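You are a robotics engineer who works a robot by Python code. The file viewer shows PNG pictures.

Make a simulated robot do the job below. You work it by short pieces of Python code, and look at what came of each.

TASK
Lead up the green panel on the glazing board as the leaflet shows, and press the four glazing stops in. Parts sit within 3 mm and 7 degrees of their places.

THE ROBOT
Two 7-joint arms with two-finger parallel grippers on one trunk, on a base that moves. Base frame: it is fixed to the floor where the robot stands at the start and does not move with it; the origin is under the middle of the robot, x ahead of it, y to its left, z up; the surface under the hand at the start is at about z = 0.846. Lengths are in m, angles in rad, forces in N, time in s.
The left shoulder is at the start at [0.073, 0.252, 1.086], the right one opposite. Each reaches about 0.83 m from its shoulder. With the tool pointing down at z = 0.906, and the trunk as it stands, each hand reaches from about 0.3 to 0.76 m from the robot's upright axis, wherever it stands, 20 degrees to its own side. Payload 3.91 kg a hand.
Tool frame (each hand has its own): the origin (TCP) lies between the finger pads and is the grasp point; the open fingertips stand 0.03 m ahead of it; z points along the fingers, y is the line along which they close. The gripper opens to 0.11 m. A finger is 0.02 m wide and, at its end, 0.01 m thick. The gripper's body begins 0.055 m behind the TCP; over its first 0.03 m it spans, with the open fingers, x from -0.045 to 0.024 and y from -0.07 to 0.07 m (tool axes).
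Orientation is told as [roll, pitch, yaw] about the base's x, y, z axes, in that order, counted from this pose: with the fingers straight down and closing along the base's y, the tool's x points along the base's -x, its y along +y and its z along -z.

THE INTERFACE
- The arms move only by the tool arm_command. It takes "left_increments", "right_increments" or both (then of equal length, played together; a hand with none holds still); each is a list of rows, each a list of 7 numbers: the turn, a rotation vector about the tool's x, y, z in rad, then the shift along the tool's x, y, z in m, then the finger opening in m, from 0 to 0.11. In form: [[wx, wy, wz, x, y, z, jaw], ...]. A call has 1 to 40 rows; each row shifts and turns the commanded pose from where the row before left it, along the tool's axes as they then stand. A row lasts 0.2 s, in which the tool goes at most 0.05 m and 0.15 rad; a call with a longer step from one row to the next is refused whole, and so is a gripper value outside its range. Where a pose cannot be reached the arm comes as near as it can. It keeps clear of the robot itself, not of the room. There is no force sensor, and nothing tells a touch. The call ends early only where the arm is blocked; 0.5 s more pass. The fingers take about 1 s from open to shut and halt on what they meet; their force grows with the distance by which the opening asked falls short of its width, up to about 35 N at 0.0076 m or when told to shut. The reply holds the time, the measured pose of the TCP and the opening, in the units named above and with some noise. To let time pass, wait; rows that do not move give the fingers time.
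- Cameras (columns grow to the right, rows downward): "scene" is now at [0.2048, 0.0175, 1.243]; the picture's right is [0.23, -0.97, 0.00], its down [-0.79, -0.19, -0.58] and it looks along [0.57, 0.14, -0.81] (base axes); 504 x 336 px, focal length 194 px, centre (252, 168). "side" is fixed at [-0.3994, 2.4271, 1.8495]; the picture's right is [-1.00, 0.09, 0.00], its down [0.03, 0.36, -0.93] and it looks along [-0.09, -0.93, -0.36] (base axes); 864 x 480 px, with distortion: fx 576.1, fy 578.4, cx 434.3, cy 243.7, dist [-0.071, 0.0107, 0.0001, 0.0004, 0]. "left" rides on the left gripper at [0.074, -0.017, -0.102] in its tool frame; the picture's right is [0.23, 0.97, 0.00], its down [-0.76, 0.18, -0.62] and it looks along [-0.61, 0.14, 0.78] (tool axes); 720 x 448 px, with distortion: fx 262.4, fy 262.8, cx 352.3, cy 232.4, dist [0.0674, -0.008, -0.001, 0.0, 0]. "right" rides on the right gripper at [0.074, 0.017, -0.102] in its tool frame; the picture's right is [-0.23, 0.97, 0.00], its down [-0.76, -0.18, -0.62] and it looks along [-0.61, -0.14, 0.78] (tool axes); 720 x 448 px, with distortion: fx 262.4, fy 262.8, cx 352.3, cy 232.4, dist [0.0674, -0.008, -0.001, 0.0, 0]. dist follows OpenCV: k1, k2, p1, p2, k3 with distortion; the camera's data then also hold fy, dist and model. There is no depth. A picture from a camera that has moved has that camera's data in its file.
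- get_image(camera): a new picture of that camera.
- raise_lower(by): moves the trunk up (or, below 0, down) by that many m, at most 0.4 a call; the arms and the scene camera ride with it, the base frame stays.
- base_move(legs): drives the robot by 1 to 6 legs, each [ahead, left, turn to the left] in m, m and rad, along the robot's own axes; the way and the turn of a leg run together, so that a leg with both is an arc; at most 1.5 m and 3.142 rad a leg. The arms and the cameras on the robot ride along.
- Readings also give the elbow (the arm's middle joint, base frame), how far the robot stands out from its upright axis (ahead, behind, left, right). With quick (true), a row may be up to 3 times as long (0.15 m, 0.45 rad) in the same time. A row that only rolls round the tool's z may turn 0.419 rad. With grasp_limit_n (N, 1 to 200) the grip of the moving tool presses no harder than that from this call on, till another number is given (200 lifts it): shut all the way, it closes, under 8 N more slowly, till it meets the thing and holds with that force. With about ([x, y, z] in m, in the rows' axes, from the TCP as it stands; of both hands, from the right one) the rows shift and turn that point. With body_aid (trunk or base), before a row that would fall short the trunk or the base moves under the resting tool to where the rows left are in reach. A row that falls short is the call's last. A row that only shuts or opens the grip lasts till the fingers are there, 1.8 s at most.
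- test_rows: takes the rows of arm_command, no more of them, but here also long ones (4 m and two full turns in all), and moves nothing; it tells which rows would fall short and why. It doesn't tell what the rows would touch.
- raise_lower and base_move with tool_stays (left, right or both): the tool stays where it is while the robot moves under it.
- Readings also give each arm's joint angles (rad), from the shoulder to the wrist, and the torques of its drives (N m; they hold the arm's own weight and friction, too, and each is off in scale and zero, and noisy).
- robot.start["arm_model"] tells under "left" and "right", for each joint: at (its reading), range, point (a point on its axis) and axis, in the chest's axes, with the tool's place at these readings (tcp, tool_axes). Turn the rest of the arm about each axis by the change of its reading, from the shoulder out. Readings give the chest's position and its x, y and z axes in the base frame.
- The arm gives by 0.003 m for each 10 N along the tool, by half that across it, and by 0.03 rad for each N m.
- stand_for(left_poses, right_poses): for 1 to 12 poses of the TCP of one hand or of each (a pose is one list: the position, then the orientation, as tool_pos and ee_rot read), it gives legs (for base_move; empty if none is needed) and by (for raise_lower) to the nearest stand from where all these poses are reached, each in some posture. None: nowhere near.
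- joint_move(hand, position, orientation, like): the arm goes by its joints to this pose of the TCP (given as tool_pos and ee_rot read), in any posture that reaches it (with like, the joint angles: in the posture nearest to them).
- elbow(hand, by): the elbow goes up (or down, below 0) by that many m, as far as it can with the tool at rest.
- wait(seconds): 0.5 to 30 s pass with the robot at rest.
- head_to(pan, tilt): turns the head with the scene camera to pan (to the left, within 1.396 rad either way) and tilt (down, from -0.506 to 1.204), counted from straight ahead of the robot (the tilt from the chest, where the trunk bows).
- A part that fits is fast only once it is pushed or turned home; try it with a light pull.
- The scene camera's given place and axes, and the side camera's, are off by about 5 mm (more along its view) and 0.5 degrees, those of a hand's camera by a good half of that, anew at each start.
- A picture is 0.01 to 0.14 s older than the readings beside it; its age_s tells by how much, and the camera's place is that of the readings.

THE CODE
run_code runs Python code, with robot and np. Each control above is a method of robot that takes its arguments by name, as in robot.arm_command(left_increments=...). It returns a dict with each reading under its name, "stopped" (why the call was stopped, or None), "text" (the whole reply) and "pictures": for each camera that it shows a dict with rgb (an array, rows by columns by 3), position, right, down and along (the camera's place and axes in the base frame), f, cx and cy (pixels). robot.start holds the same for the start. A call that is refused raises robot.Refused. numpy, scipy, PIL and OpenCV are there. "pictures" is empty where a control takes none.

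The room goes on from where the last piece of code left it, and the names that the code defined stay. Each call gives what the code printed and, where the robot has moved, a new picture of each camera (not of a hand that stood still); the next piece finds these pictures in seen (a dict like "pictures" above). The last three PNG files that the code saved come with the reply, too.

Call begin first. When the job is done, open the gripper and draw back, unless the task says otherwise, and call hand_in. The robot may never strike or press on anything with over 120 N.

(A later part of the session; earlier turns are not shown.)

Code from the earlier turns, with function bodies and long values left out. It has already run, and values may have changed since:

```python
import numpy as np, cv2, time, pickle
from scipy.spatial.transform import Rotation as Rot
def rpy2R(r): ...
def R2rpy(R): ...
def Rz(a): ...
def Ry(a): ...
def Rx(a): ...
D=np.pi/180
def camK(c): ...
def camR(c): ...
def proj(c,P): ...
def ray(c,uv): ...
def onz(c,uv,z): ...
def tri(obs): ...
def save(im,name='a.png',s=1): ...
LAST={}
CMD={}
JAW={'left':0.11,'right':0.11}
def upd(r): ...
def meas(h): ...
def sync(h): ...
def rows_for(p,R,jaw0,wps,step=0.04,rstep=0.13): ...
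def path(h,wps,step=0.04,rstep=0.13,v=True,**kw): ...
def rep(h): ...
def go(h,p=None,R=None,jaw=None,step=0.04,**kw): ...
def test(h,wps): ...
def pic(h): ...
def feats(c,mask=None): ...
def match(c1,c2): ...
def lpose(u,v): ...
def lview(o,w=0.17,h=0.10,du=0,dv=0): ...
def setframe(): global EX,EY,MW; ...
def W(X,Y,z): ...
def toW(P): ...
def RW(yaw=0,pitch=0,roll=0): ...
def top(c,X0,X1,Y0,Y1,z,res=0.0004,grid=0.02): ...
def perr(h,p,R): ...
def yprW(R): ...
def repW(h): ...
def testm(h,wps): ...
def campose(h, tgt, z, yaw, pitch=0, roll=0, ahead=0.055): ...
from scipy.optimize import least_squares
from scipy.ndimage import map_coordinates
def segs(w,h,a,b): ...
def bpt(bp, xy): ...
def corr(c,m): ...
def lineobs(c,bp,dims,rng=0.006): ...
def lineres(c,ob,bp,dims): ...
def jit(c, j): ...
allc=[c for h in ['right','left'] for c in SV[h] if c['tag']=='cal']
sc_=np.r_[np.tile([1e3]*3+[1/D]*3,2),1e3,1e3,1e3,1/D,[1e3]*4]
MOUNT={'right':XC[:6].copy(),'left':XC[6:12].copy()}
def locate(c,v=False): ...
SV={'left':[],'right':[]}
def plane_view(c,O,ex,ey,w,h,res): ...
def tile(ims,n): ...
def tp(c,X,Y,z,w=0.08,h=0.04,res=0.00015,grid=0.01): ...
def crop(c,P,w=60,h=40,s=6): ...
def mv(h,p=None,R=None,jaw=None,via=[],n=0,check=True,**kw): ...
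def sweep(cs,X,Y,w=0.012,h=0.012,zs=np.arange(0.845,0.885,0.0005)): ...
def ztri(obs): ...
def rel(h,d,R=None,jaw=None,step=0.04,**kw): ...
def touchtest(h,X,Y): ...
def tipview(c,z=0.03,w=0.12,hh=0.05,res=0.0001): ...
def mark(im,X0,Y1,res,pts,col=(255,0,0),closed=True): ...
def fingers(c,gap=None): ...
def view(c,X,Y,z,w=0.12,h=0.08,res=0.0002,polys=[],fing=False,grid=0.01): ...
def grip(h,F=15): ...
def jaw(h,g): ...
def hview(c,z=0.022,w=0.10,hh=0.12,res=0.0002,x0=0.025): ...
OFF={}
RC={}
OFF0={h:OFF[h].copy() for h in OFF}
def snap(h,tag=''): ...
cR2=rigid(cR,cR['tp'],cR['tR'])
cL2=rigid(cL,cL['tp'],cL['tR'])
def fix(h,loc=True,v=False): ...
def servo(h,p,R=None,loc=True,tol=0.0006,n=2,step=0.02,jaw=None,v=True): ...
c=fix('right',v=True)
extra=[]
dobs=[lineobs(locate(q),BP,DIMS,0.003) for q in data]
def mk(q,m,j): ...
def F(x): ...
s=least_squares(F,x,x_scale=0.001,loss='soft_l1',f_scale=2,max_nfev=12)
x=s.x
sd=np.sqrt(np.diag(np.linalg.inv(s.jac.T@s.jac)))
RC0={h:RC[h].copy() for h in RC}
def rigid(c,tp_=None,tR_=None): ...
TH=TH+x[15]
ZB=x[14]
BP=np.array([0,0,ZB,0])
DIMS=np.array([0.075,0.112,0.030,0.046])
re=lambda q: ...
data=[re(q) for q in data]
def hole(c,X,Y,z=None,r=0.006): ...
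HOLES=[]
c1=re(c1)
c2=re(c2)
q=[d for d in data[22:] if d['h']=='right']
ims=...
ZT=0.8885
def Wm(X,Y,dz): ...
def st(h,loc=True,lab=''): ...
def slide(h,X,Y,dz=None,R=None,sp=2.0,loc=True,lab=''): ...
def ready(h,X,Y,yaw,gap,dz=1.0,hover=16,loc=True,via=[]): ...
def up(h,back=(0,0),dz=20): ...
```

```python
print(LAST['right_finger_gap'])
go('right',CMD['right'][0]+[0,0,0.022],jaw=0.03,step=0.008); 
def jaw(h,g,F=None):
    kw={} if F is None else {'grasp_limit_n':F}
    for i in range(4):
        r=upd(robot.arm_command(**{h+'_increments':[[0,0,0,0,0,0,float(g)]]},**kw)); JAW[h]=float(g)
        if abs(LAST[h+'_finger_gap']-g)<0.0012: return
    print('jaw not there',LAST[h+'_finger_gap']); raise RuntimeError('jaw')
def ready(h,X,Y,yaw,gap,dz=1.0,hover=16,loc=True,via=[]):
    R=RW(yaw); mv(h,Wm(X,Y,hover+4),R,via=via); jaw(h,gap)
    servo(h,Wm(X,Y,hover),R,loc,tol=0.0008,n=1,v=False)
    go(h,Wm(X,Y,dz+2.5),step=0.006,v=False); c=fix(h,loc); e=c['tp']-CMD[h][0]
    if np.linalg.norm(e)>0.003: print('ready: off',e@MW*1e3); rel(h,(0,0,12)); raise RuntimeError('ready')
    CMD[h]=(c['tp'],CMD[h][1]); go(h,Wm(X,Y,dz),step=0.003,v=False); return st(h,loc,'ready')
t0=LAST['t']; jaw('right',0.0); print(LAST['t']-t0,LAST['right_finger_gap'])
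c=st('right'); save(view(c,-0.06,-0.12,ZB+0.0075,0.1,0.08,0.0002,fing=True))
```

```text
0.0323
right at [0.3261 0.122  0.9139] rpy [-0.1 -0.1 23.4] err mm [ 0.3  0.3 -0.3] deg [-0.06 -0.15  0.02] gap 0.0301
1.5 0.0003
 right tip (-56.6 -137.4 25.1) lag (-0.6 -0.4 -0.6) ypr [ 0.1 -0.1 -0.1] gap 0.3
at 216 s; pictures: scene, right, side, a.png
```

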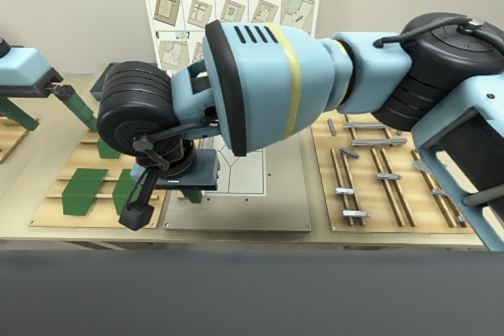

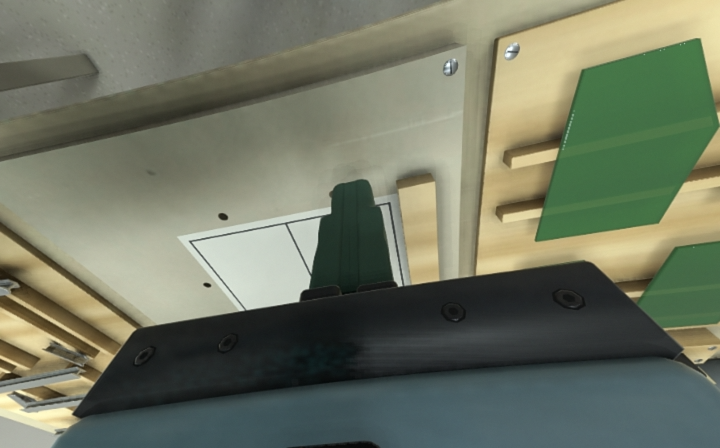

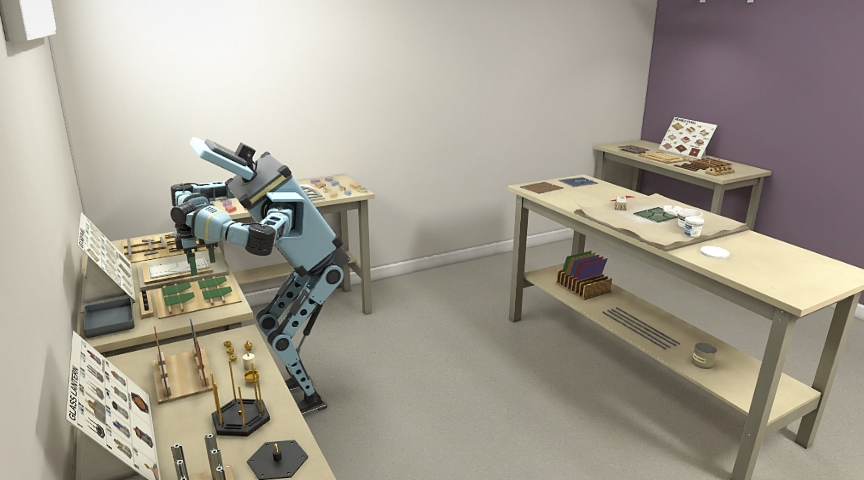

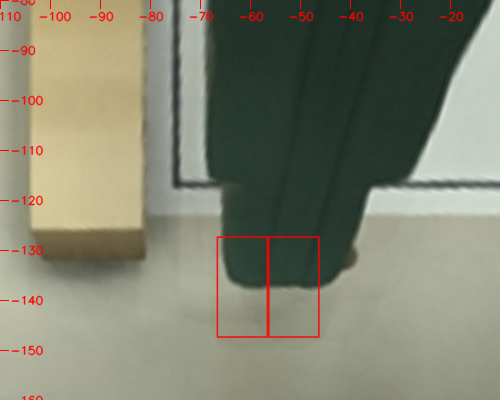

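```python
ready('right',-56,-137,0,0.0,dz=1.2)
slide('right',-56,-131); c=slide('right',-56,-127.5,sp=1)
up('right',(0,-4),25)
ready('right',-34,0,-90,0.10,dz=1.2,via=[(Wm(0,-50,40),RW(-45))])
slide('right',-56,0); c2=slide('right',-60.0,0,sp=1)
up('right',(5,0),25)
mv('right',Wm(-20,0,60),RW(-90),jaw=0.11); c3=fix('right')
save(tile([view(c2,-0.06,0.0,ZB+0.0075,0.08,0.26,0.0003,fing=True),view(c3,-0.06,0.0,ZB+0.0075,0.08,0.26,0.0003)],3))
```

```text
ready right tip (-55.6 -136.6 0.9) lag (0.4 0.4 -0.3) ypr [ 0.1  0.4 -0.1] gap 0.3
 right tip (-55.9 -130.4 1.0) lag (0.1 0.6 -0.2) ypr [ 0.1  0.4 -0. ] gap 0.3
 right tip (-56.1 -127.6 0.9) lag (-0.1 -0.1 -0.3) ypr [ 0.1  0.5 -0.1] gap 0.3
ready right tip (-34.8 0.9 0.9) lag (-0.8 0.9 -0.3) ypr [-90.2   0.1  -0.1] gap 100.1
 right tip (-55.4 0.2 1.5) lag (0.6 0.2 0.3) ypr [-90.1   0.2  -0.1] gap 100.1
 right tip (-59.5 0.5 1.5) lag (0.5 0.5 0.3) ypr [-90.2   0.   -0.1] gap 100.1
at 236 s; pictures: scene, right, side, a.png
```

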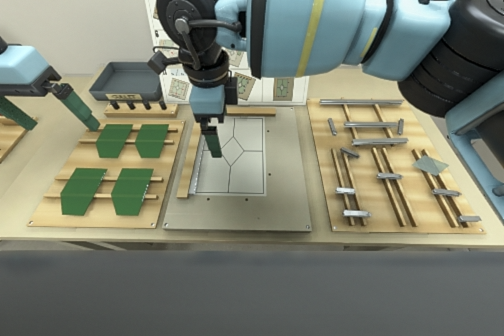

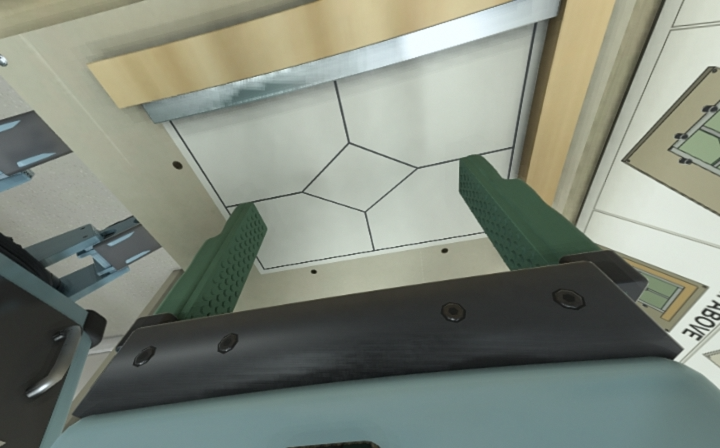

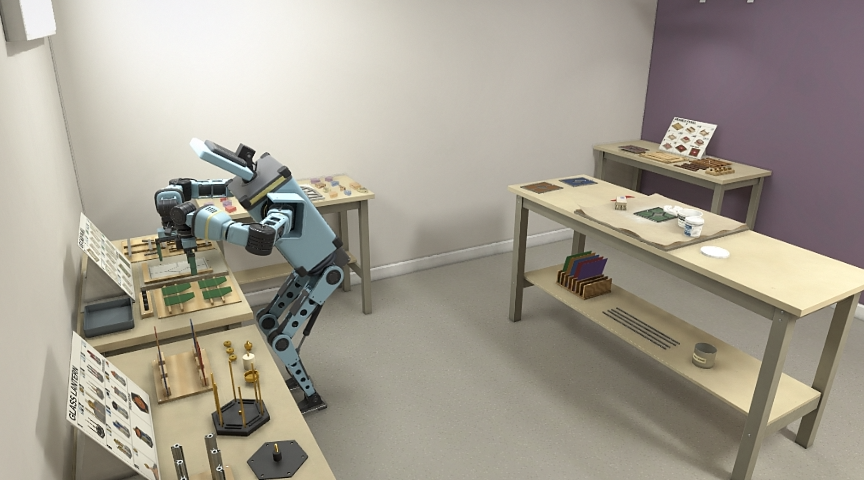

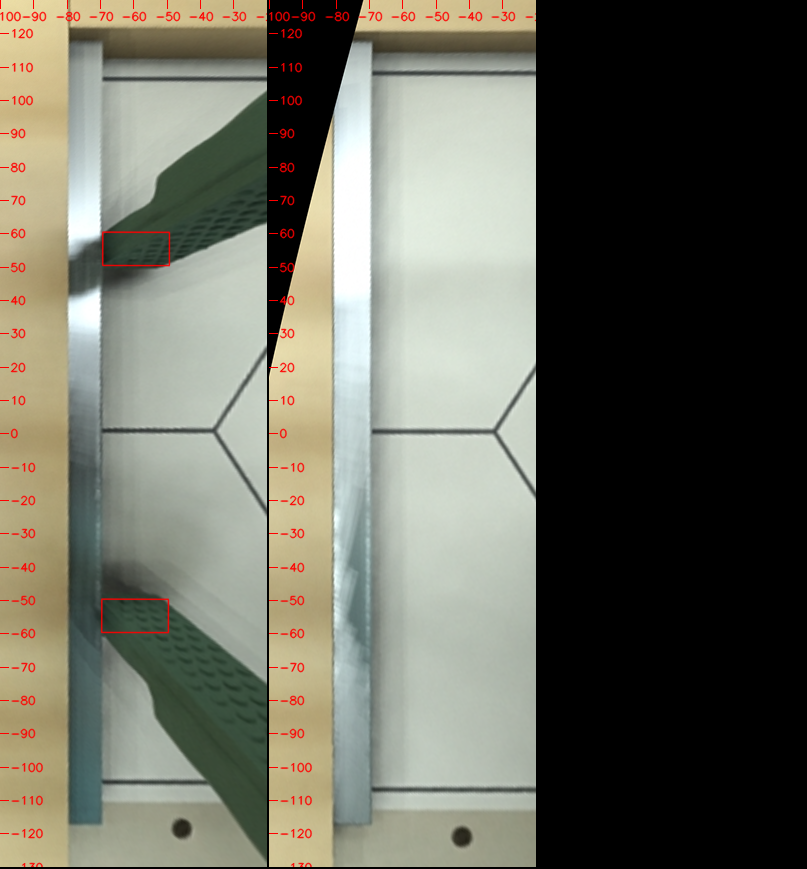

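```python
def Wt(X,Y,z): return W(X*1e-3,Y*1e-3,z*1e-3+0.03)  # fingertip at base height z (mm)
jaw('right',0.024)
mv('right',Wt(360,91,884),RW(-90),via=[(Wt(340,70,920),RW(-90))])
c=servo('right',Wt(360,91,878),RW(-90),loc=False,n=1)
save(view(c,0.35,0.09,0.8675,0.16,0.07,fing=True))
```

```text
right servo [359.   89.4 907.6] [-90.    0.    0.2] err [-1.  -1.6 -0.4] it 1 gap 23.7
at 244 s; pictures: scene, right, side, a.png
```

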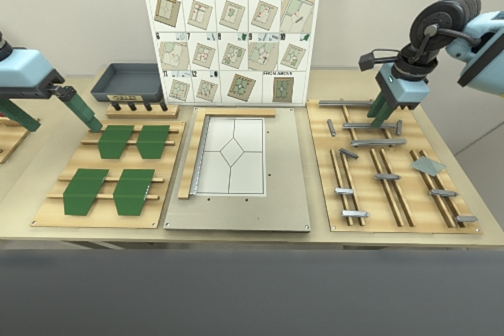

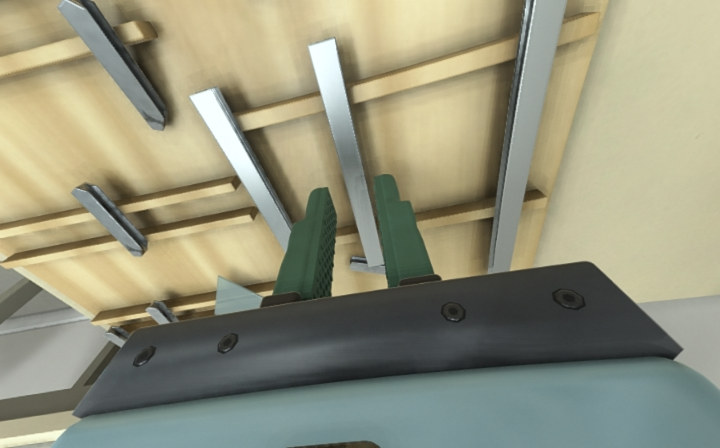

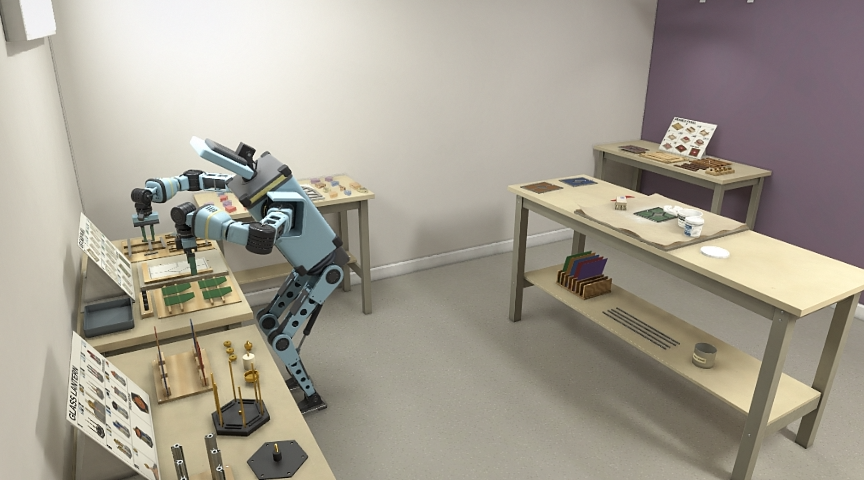

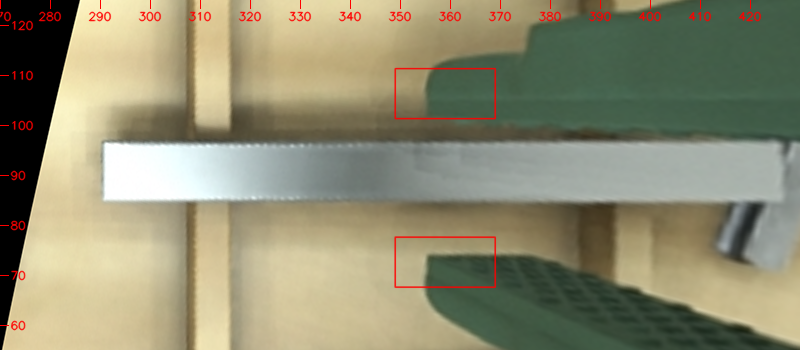

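```python
go('right',Wt(359,91.5,858.5),step=0.006,v=False); st('right',False)
grip('right',15); rel('right',(0,0,25),step=0.01)
mv('right',Wm(4,92,20),RW(-90),via=[(Wt(330,60,905),RW(-90)),(Wm(60,70,45),RW(-90))],step=0.025)
c=servo('right',Wm(4,92,10),RW(-90))
save(tile([hview(c,0.0205,0.06,0.13,x0=0.02),view(c,-0.04,0.095,ZB+0.0075,0.1,0.08,fing=True)],2))
```

```text
right tip (359.6 89.9 -0.4) lag (0.6 -1.6 -0.4) ypr [-90.1   0.    0.2] gap 23.7
grip gap 11.5 None
right servo [  3.6  91.7 898.3] [-90.1   0.1   0.1] err [-0.4 -0.3 -0.2] it 2 gap 11.5
at 253 s; pictures: scene, right, side, a.png
```

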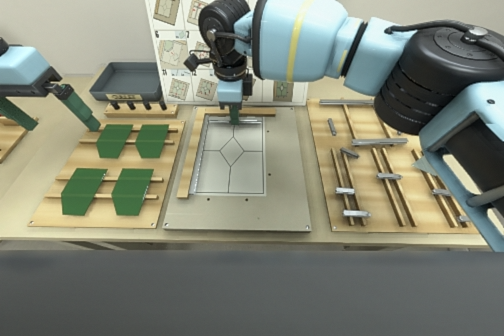

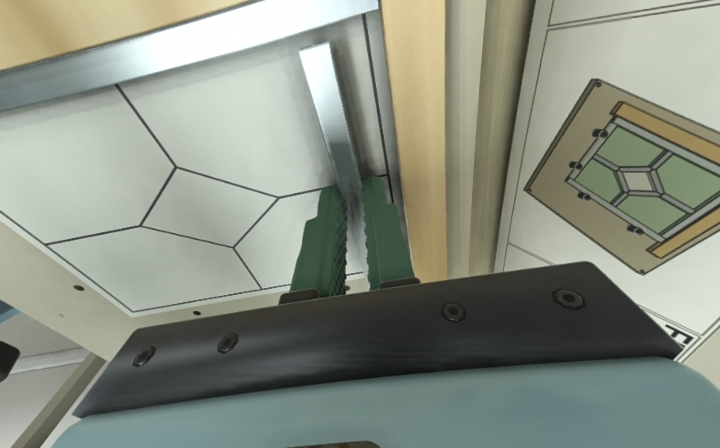

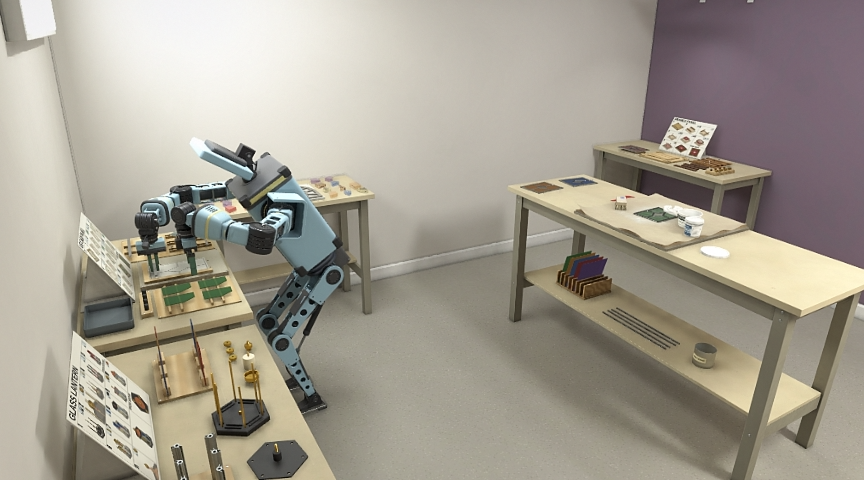

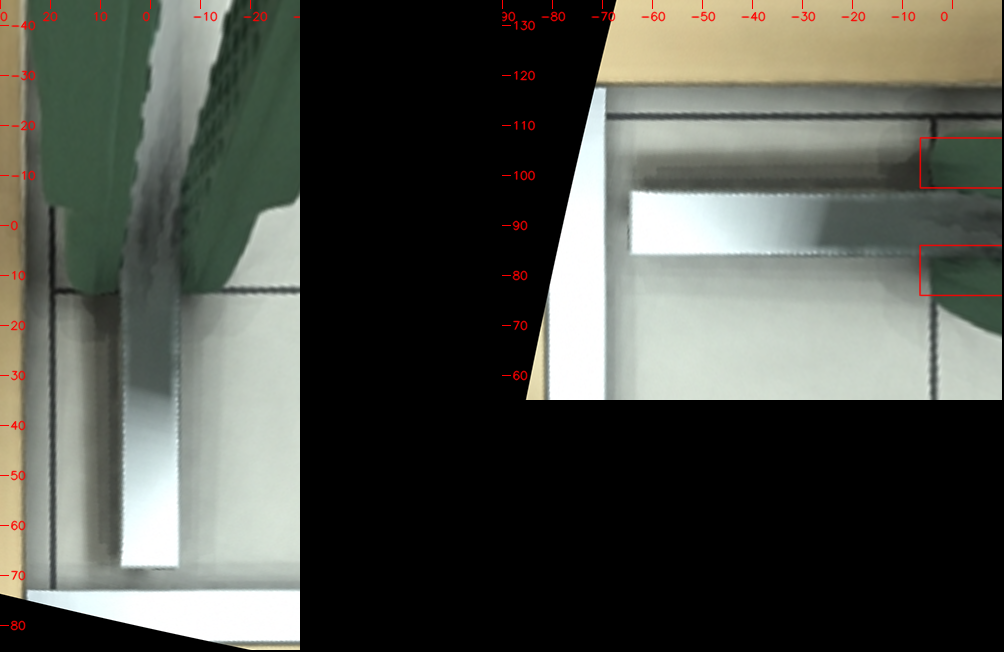

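```python
slide('right',2,92,1.0,sp=3); slide('right',-0.2,92,1.0,sp=1); slide('right',-0.2,92,-0.3,sp=1)
jaw('right',0.019); up('right',dz=25)
ready('right',5,70,0,0.07,dz=1.2,via=[(Wm(10,70,30),RW(-45))])
slide('right',5,92); c2=slide('right',5,97.0,sp=1)
up('right',(0,-5),25)
def look(h,X,Y,yaw=0,dz=45,loc=True,via=[]):
    mv(h,Wm(X,Y,dz),RW(yaw),via=via); 
    if JAW[h]<0.109: jaw(h,0.11)
    return fix(h,loc)
c3=look('right',0,90,0,50)
save(view(c3,0.0,0.09,ZB+0.0075,0.2,0.08,0.0002))
```

```text
right tip (1.7 91.6 0.7) lag (-0.3 -0.4 -0.3) ypr [-90.1   0.    0.1] gap 11.5
 right tip (0.2 91.9 1.0) lag (0.4 -0.1 0.0) ypr [-90.1   0.1   0.1] gap 11.5
 right tip (-0.7 91.8 -0.2) lag (-0.5 -0.2 0.1) ypr [-90.1   0.    0.1] gap 11.5
ready right tip (5.3 71.2 1.6) lag (0.3 1.2 0.4) ypr [ 0.2  0.  -0.3] gap 69.8
 right tip (4.8 92.2 1.5) lag (-0.2 0.2 0.3) ypr [ 0.2  0.1 -0.2] gap 69.8
 right tip (4.2 96.2 2.8) lag (-0.8 -0.8 1.6) ypr [ 0.2 -0.2  0.4] gap 70.0
at 270 s; pictures: scene, right, side, a.png
```

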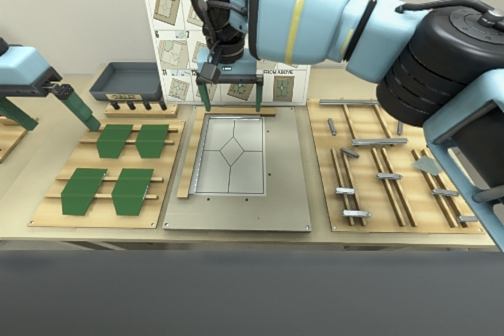

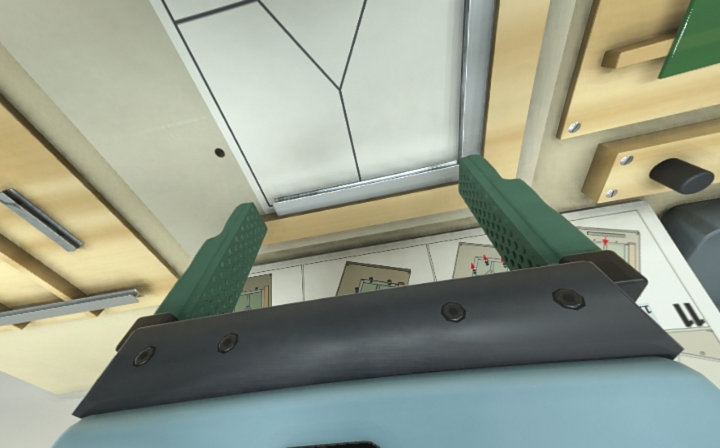

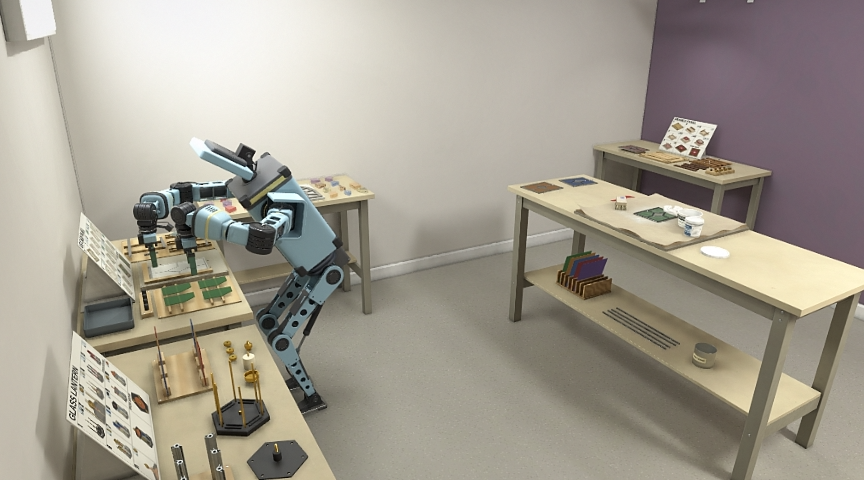

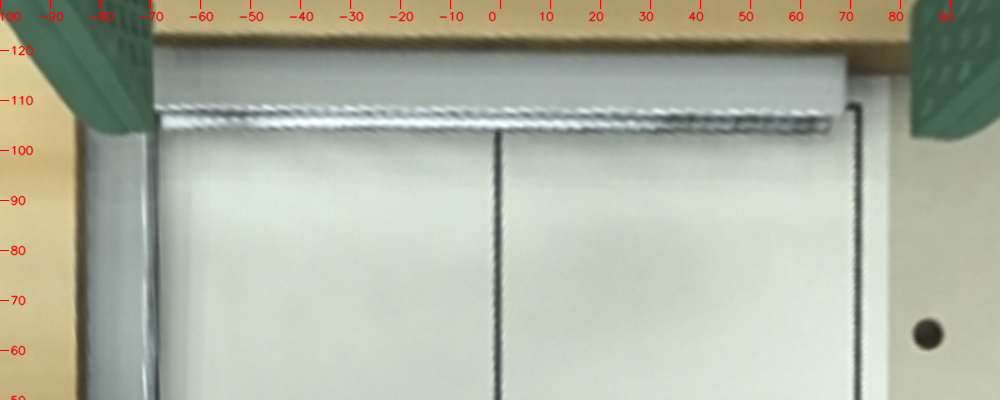

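```python
SEGS={1,3,4,5,6,7,8,9,10,11}   # 0 top,1 bottom,2 left,3 right,4 vTop,5 vBot,6 hR,7 hL,8 TR,9 BR,10 TL,11 BL
HOLES=[np.array(q) for q in [(-0.040,-0.1268),(0.040,-0.1268),(0.0898,-0.065),(0.0898,0.065)]]; HFREE={0,1,2,3}
def locate(c,v=False):
    j=np.zeros(6); sg=np.array([.0005]*3+[.0006]*3)
    ho=[]
    for k in HFREE:
        uv=proj(c,W(*HOLES[k],ZB))
        if 12<uv[0]<708 and 12<uv[1]<436:
            q=hole(c,*HOLES[k])
            if q is not None and abs(q[2]-0.0065)<0.0006 and np.linalg.norm(q[:2]-HOLES[k])<0.0025: ho.append((k,proj(c,W(q[0],q[1],ZB))))
    for rng in (0.004,0.003):
        o=lineobs(jit(c,j),BP,DIMS,rng)
        if len(o): o=o[np.isin(o[:,0].astype(int),list(SEGS))]
        if len(o)<4 and not ho: return c
        def f(j):
            cj=jit(c,j); r=[j/sg]
            if len(o)>=4: r.append(lineres(cj,o,BP,DIMS)/0.3)
            for k,uv in ho: r.append((toW(onz(cj,uv,ZB))[:2]-HOLES[k])/0.00012)
            return np.concatenate(r)
        s=least_squares(f,j,loss='soft_l1',f_scale=2.5,x_scale=0.001); j=s.x
    if v: print('locate n',len(o),len(ho),'d',np.round(j[:3]@MW*1e3,2),np.round(j[3:]@MW/D,2))
    return jit(c,j)
c3=locate(SV['right'][-1],True)
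# nominal outlines (mm)
def rect(x0,x1,y0,y1): return np.array([(x0,y0),(x1,y0),(x1,y1),(x0,y1)],float)
NOM={'bL':rect(-81,-69,-118,118),'bR':rect(69,81,-118,118),'bT':rect(-69,69,106,118),'bB':rect(-69,69,-118,-106)}
def polys(*k): return [NOM[q]*1e-3 for q in k]
c4=look('right',-30,130,0,50); 
save(tile([view(c3,0.0,0.10,ZB+0.0073,0.2,0.06,0.0002,polys('bL','bT')),view(c4,0.0,0.10,ZB+0.0073,0.2,0.06,0.0002,polys('bL','bT'))],1))
```

```text
locate n 57 1 d [ 0.03  0.03 -0.56] [-0.    0.    0.01]
right hand would fall short: row 1 (row 1: the arm would meet the robot's body; short by 0.008 m and 0.0 rad; no clear posture reaches the last pose from here; it does with the base 0.1 m ahead and 0.0 to the left; it does with the tool turned by [0.244, -0.105, 0.0] rad about the base axes; with body_aid the robot looks for a place from which the rows are in reach)
Traceback (most recent call last):
  File "code42", line 29, in <module>
    c4=look('right',-30,130,0,50);
  File "code41", line 8, in look
    mv(h,Wm(X,Y,dz),RW(yaw),via=via);
    ~~^^^^^^^^^^^^^^^^^^^^^^^^^^^^^^
  File "code21", line 11, in mv
    if not t.startswith('every'): print(t); raise RuntimeError('not in reach')
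                                            ^^^^^^^^^^^^^^^^^^^^^^^^^^^^^^^^^^
RuntimeError: not in reach
at 270 s; pictures: scene, side
```

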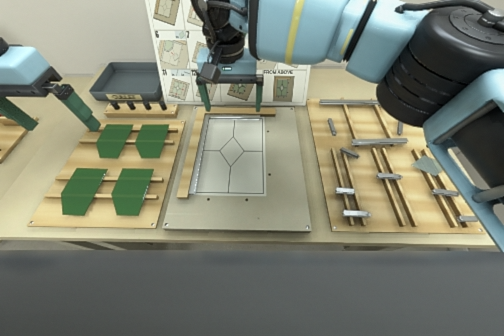

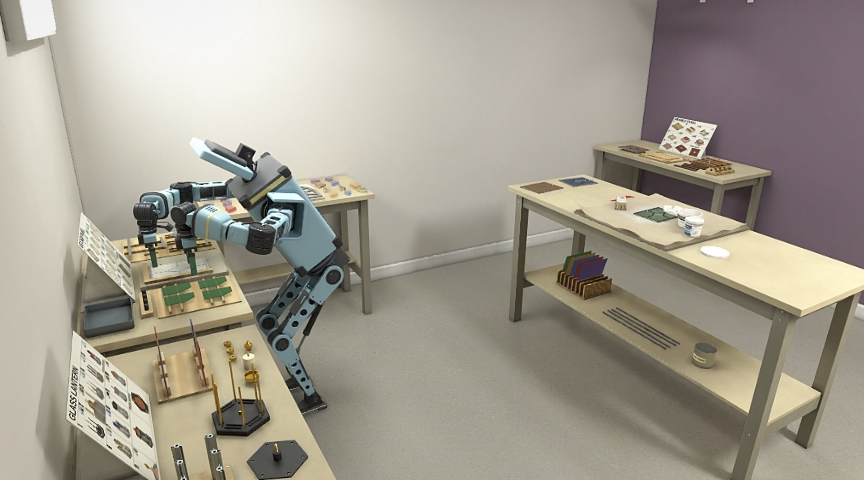

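```python
mv('right',W(0.30,-0.02,1.02),RW(0),via=[(Wm(100,20,90),RW(0))])
c4=look('left',-30,115,0,50,via=[(Wm(-100,30,90),RW(0))])
G=[]
for X,Y in [(-210,60),(-305,60),(-305,-70),(-210,-70)]:
    mv('left',Wt(X,Y,920),RW(0,6)); G.append(snap('left'))
save(tile([view(c3,0.0,0.10,ZB+0.0073,0.2,0.06,0.0002,polys('bL','bT')),view(c4,0.0,0.10,ZB+0.0073,0.2,0.06,0.0002,polys('bL','bT'))],1))
save(tile([view(G[1],-0.255,0.025,0.863,0.2,0.14,0.0003,grid=0.02),view(G[0],-0.255,0.025,0.863,0.2,0.14,0.0003,grid=0.02),view(G[2],-0.255,-0.11,0.863,0.2,0.14,0.0003,grid=0.02),view(G[3],-0.255,-0.11,0.863,0.2,0.14,0.0003,grid=0.02)],2),'b.png')
```

```text
at 280 s; pictures: scene, right, left, side, a.png, b.png
```

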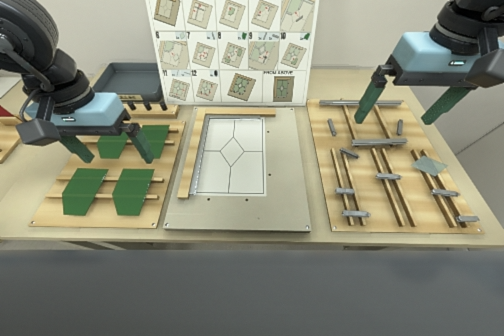

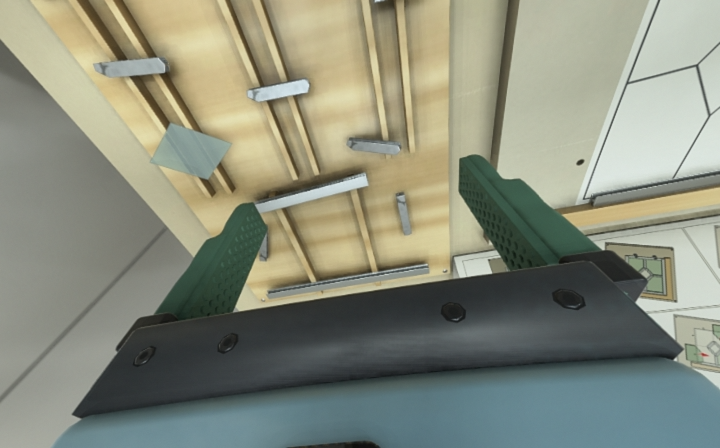

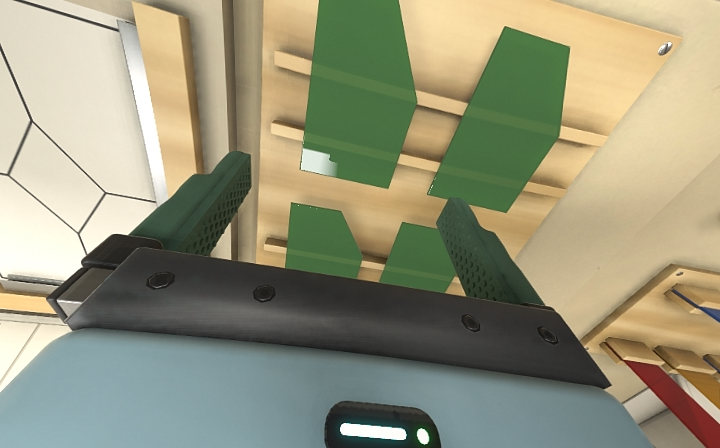

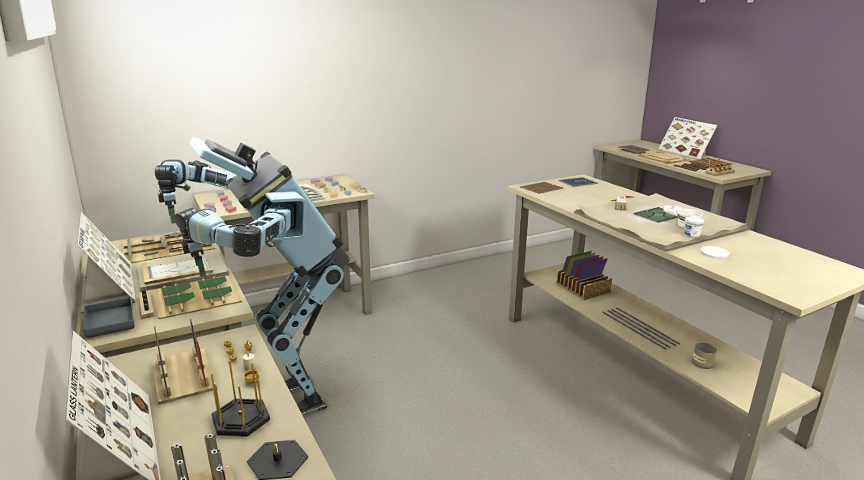

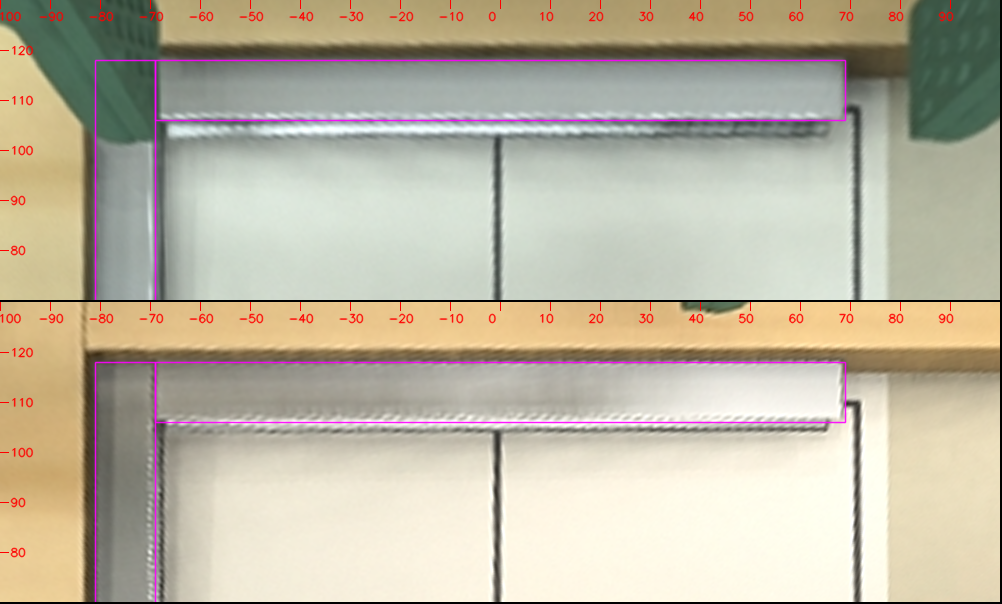

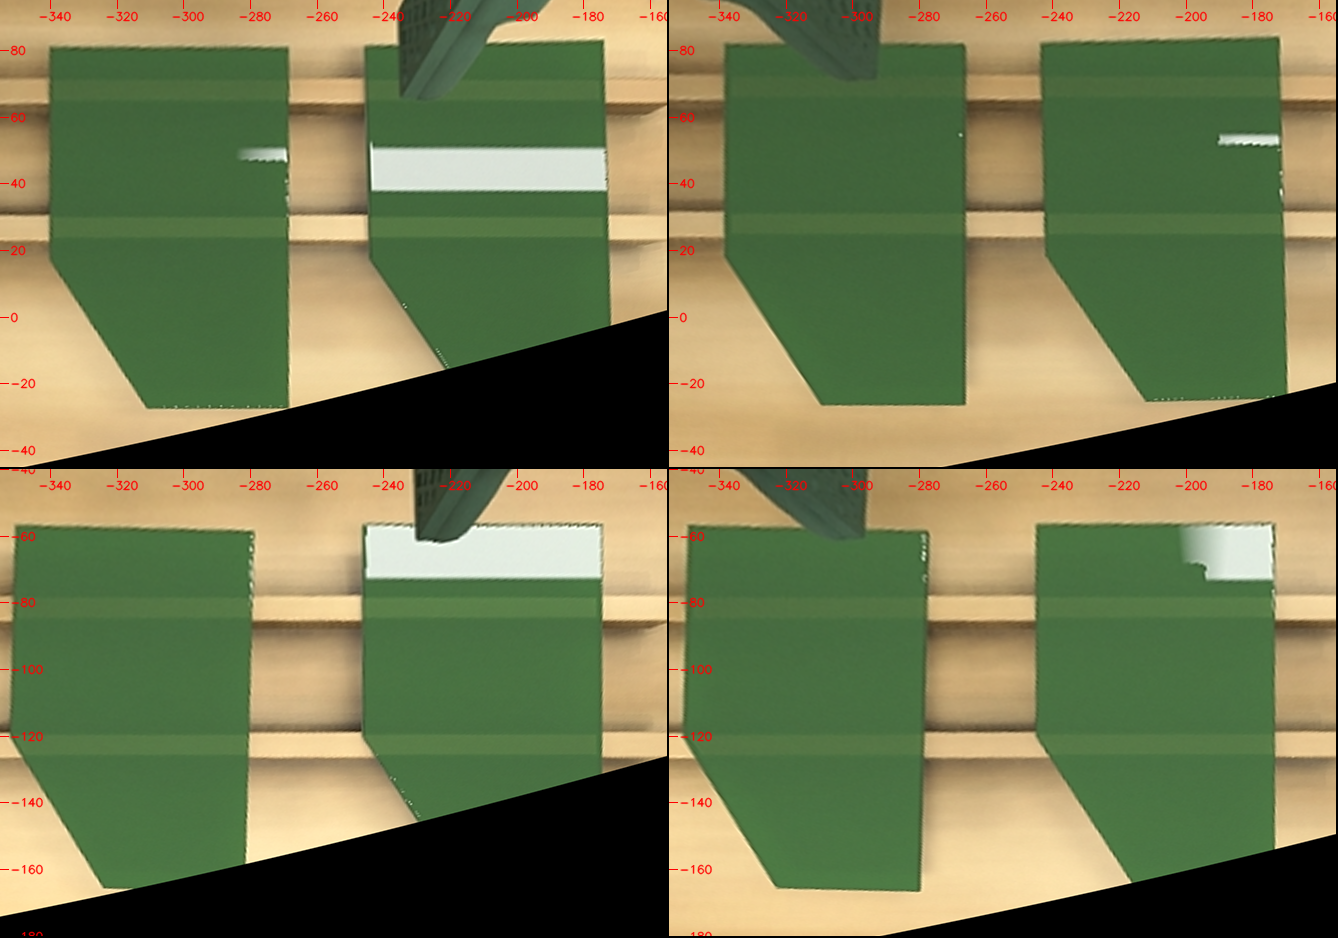

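```python
GW,GH,GA,GB=0.0713,0.1083,0.029,0.0447
def gpoly(w=None,h=None,a=None,b=None):
    w=w or GW;h=h or GH;a=a or GA;b=b or GB   # origin: box centre, cut corner at (-,-), counter-clockwise
    return np.array([(w/2,h/2),(-w/2,h/2),(-w/2,-h/2+b),(-w/2+a,-h/2),(w/2,-h/2)])
def isgreen(px): return (px[...,1]>1.3*px[...,0])&(px[...,1]>1.42*px[...,2])&(px[...,1]>40)
def gobs(c,poly,R,p,t=0.003,rng=0.004,inside=isgreen,ds=0.003):
    out=[]; im=c['rgb'].astype(float); cam=R.T@(c['position']-p); sgn=np.sign(cam[2])
    for k in range(len(poly)):
        A=poly[k];B=poly[(k+1)%len(poly)];L=np.linalg.norm(B-A);e=(B-A)/L;n=np.array([e[1],-e[0]])
        z=-sgn*t/2 if (cam[:2]-A)@n>0 else sgn*t/2
        for s in np.arange(0.004,L-0.003,ds):
            o=np.linspace(-rng,rng,41); xy=A+e*s+n*o[:,None]; uv=proj(c,p+np.c_[xy,np.full(41,z)]@R.T)
            if uv[:,0].min()<1 or uv[:,0].max()>718 or uv[:,1].min()<1 or uv[:,1].max()>446: continue
            px=np.stack([map_coordinates(im[...,i],[uv[:,1],uv[:,0]],order=1) for i in range(3)],1)
            if not inside(px[:4].mean(0)): continue
            r=px[:,0]; lo=r[:4].mean(); hi=r[-4:].mean()
            if hi<lo+45 or r[-4:].min()<lo+35: continue
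            th=lo+0.5*(min(hi,r[np.argmax(r>lo+0.3*(hi-lo)):][:8].max())-lo); i=np.argmax(r>th)
            if i==0: continue
            f=(th-r[i-1])/(r[i]-r[i-1]); out.append((k,z,*(uv[i-1]+f*(uv[i]-uv[i-1]))))
    return np.array(out).reshape(-1,4)
def gres(c,ob,poly,R,p):
    if len(ob)==0: return np.zeros(0)
    v=ray(c,ob[:,2:])@R; o=R.T@(c['position']-p); q=o[:2]+v[:,:2]*((ob[:,1]-o[2])/v[:,2])[:,None]
    k=ob[:,0].astype(int); A=poly[k]; e=poly[(k+1)%len(poly)]-A; e/=np.linalg.norm(e,axis=1,keepdims=True)
    return ((q-A)[:,0]*e[:,1]-(q-A)[:,1]*e[:,0])*1e3
def gpose(X,Y,z,yaw,flip=False): return MW@Rz(yaw*D)@(Ry(np.pi) if flip else np.eye(3)), W(X*1e-3,Y*1e-3,z*1e-3)
def gfit(cs,R,p,sig=(5,5,0.01,0.01,0.01,5),poly=None,v=True,rng=0.005):
    poly=gpoly() if poly is None else poly; x=np.zeros(6); sg=np.array(sig)*[1e-3,1e-3,1e-3,D,D,D]
    T=lambda x:(R@Rot.from_rotvec(x[3:]).as_matrix(),p+R@x[:3])
    for rg in (rng,0.003,0.002):
        obs=[gobs(c,poly,*T(x),rng=rg) for c in cs]
        s=least_squares(lambda x:np.concatenate([gres(c,o,poly,*T(x))/0.3 for c,o in zip(cs,obs)]+[x/sg]),x,loss='soft_l1',x_scale=sg); x=s.x
    R1,p1=T(x); Rw=MW.T@R1
    if v: print('glass at',np.round(toW(p1)*1e3,1),'yaw %.1f'%(np.arctan2(-Rw[0,1],Rw[1,1])/D),'normal',np.round(Rw[:,2],3),'n',[np.bincount(o[:,0].astype(int),minlength=len(poly)).tolist() for o in obs],'rms %.2f'%(np.std(s.fun[:-6])*0.3))
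    return R1,p1
init=[(-207,29,1.1),(-303,27,-0.1),(-316,-112,-1.4),(-209,-110.5,0)]
GP=[gfit([G[i]],*gpose(X,Y,862,yw)) for i,(X,Y,yw) in enumerate(init)]
obs=[[gobs(c,gpoly(),*g,rng=0.003) for c in G] for g in GP]
def f(x):
    poly=gpoly(*x[:4]); r=[]
    for i,g in enumerate(GP):
        R=g[0]@Rz(x[5+3*i+2]); p=g[1]+g[0]@np.array([x[5+3*i],x[6+3*i],x[4]])
        for k,c in enumerate(G): r.append(gres(jit(c,np.r_[x[17+3*k:20+3*k],0,0,0]),obs[i][k],poly,R,p)/0.3)
    r.append(x[17:]/0.0004); return np.concatenate(r)
s=least_squares(f,np.r_[GW,GH,GA,GB,np.zeros(25)],loss='soft_l1',x_scale=0.001); print(s.x[:5]*1e3,np.sqrt(np.diag(np.linalg.inv(s.jac.T@s.jac)))[:5]*1e3,s.fun.std())
```

```text
glass at [-206.6   28.8  862. ] yaw 1.4 normal [0. 0. 1.] n [[22, 16, 16, 7, 31]] rms 0.18
glass at [-304.3   26.6  862. ] yaw 0.1 normal [0. 0. 1.] n [[22, 16, 16, 10, 32]] rms 0.19
glass at [-316.  -111.9  862. ] yaw -1.2 normal [0. 0. 1.] n [[22, 18, 16, 0, 31]] rms 0.17
glass at [-209.2 -110.6  862. ] yaw 0.2 normal [ 0. -0.  1.] n [[14, 18, 16, 0, 25]] rms 0.13
[ 72.2057 109.4406  29.367   45.233   -2.2926] [0.2144 0.3208 0.1253 0.1885 0.6142] 0.6812244875292137
at 280 s; pictures: none, as the robot has not moved
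```

```python
GW,GH,GA,GB=0.072,0.109,0.0293,0.045; ZG=860.3
GP=[gfit([G[i]],*gpose(X,Y,ZG,yw)) for i,(X,Y,yw) in enumerate(init)]
def gpick(g,s=49,tipz=853.5,F=12):
    R,p=g; Rw=MW.T@R; yaw=np.arctan2(-Rw[0,1],Rw[1,1])/D
    q=toW(p+R@np.array([0,GH/2-s*1e-3,0]))*1e3
    mv('left',Wt(q[0],q[1],885),RW(yaw)); jaw('left',0.086)
    c=servo('left',Wt(q[0],q[1],872),RW(yaw),loc=False,n=1)
    R,p=gfit([c],R,p); q=toW(p+R@np.array([0,GH/2-s*1e-3,0]))*1e3
    CMD['left']=(c['tp'],CMD['left'][1])
    go('left',Wt(q[0],q[1],tipz),step=0.006,v=False); c0=fix('left',False,True)
    grip('left',F); c1=fix('left',False,True)
    R,p=gfit([c1],R,p); inh=(c1['tR'].T@R,c1['tR'].T@(p-c1['tp']))
    rel('left',(0,0,25),step=0.006); c2=fix('left',False,True)
    return inh,c1,c2
def inhand(c,inh,sig=(2,2,2,2,2,2)):
    R,p=gfit([c],c['tR']@inh[0],c['tp']+c['tR']@inh[1],sig=sig,v=False,rng=0.004)
    o=(c['tR'].T@R,c['tR'].T@(p-c['tp'])); print('in hand',np.round(o[1]*1e3,1),'normal',np.round(o[0][:,2],3),'long axis',np.round(o[0][:,1],3),'n',np.bincount(gobs(c,gpoly(),R,p,rng=0.002)[:,0].astype(int),minlength=5)); return o
inh,c1,c2=gpick(GP[3]); print(inh[1]*1e3)
inhand(c1,inh); inh=inhand(c2,inh)
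```

```text
glass at [-206.8   29.1  860.3] yaw 1.4 normal [ 0. -0.  1.] n [[22, 16, 16, 7, 32]] rms 0.17
glass at [-304.5   26.9  860.3] yaw 0.0 normal [ 0. -0.  1.] n [[22, 16, 16, 10, 31]] rms 0.18
glass at [-316.3 -111.6  860.3] yaw -1.3 normal [-0.  0.  1.] n [[22, 18, 16, 0, 30]] rms 0.20
glass at [-209.3 -110.4  860.3] yaw 0.1 normal [ 0. -0.  1.] n [[14, 18, 16, 0, 25]] rms 0.13
left servo [-209.7 -107.   902.3] [-0.2 -0.1 -0. ] err [-0.4 -2.1  0.3] it 1 gap 85.6
glass at [-209.6 -111.4  860.3] yaw 0.0 normal [-0.  0.  1.] n [[22, 15, 16, 12, 26]] rms 0.38
left true [-208.5 -105.7  882.7] [-0.2 -0.1  0. ] err [ 1.1  0.1 -0.8] gap 85.6
grip gap 71.9 None
left true [-208.5 -105.8  882.6] [-0.2 -0.   0. ] err [ 1.   0.1 -0.9] gap 71.9
glass at [-208.2 -110.2  860.3] yaw -0.3 normal [-0.  0.  1.] n [[22, 9, 15, 12, 19]] rms 0.16
left true [-209.4 -105.4  907.3] [-0.3 -0.1  0.1] err [ 0.2  0.5 -1.2] gap 71.9
[ 4.4296 -0.359  22.294 ]
in hand [ 4.5 -0.4 21.5] normal [-0.014  0.003 -1.   ] long axis [-1.    -0.003  0.014] n [22  9 15 12 21]
in hand [ 4.5 -0.4 21.6] normal [-0.012  0.005 -1.   ] long axis [-1.    -0.004  0.012] n [13 12 15 12 23]
at 287 s; pictures: scene, left, side
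```

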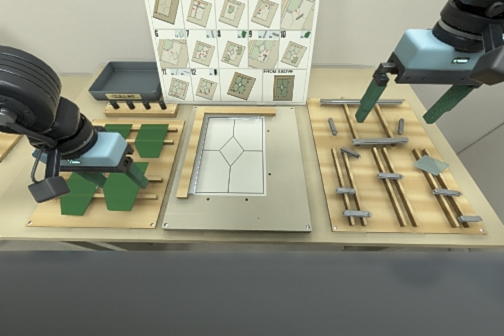

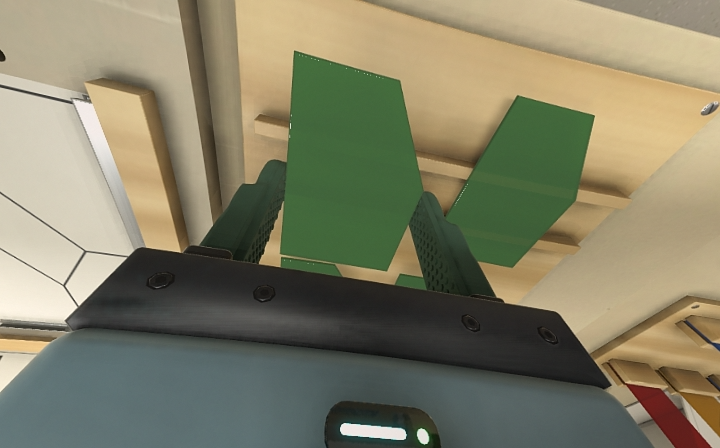

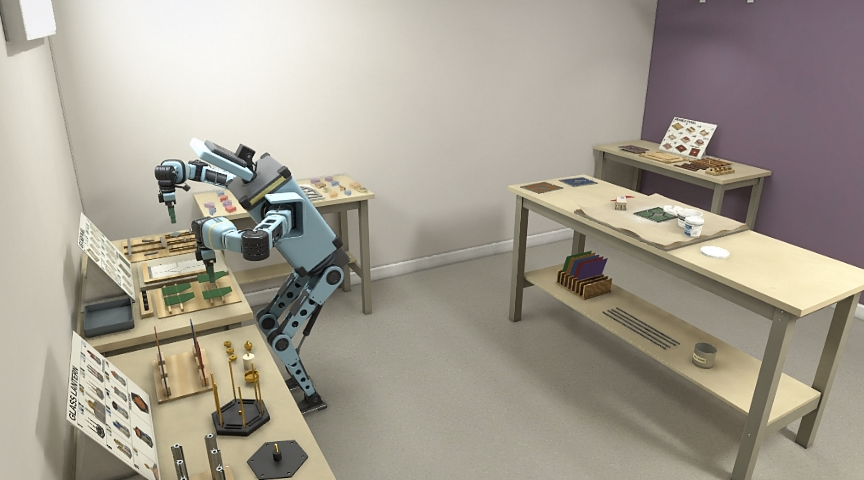

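```python
HX,HY,HZ=0.05,-0.04,1.08; HL=RW(0,0,-90); HR=RW(0,0,90)
mv('left',W(-0.03,HY,HZ),HL,via=[(W(-0.20,-0.08,0.98),RW(0)),(W(-0.12,HY,1.04),RW(0,0,-45))],step=0.025,rstep=0.1)
mv('right',W(0.16,HY+0.03,HZ),HR,via=[(W(0.24,HY+0.03,1.06),RW(0,0,45))]); jaw('right',0.088)
mv('left',W(HX-0.022,HY,HZ),HL,step=0.02)
mv('right',W(HX+0.0265+0.025,HY+0.03,HZ),HR,step=0.02)
cl=fix('left',False,True); inh=inhand(cl,inh); cr=fix('right',False,True)
Rg,pg=cl['tR']@inh[0],cl['tp']+cl['tR']@inh[1]
inr=(cr['tR'].T@Rg,cr['tR'].T@(pg-cr['tp'])); print('predicted',inr[1]*1e3,inr[0][:,2]); inr=inhand(cr,inr)
```

```text
left true [  29.7  -38.7 1079.9] [  0.1   0.1 -90.3] err [ 1.7  1.3 -0.1] gap 71.9
in hand [ 4.4 -0.3 21.8] normal [-0.012  0.004 -1.   ] long axis [-1.    -0.005  0.012] n [22  9 15  5 21]
right true [ 100.7  -11.2 1081.3] [-0.1  0.2 89.9] err [-0.8 -1.2  1.3] gap 89.0
predicted [32.0021 -1.0293 49.1826] [-0.0079 -0.008   0.9999]
in hand [31.5 -1.6 47.7] normal [0.06  0.028 0.998] long axis [-0.998  0.028  0.059] n [22  4 11  0 12]
at 299 s; pictures: scene, right, left, side
```

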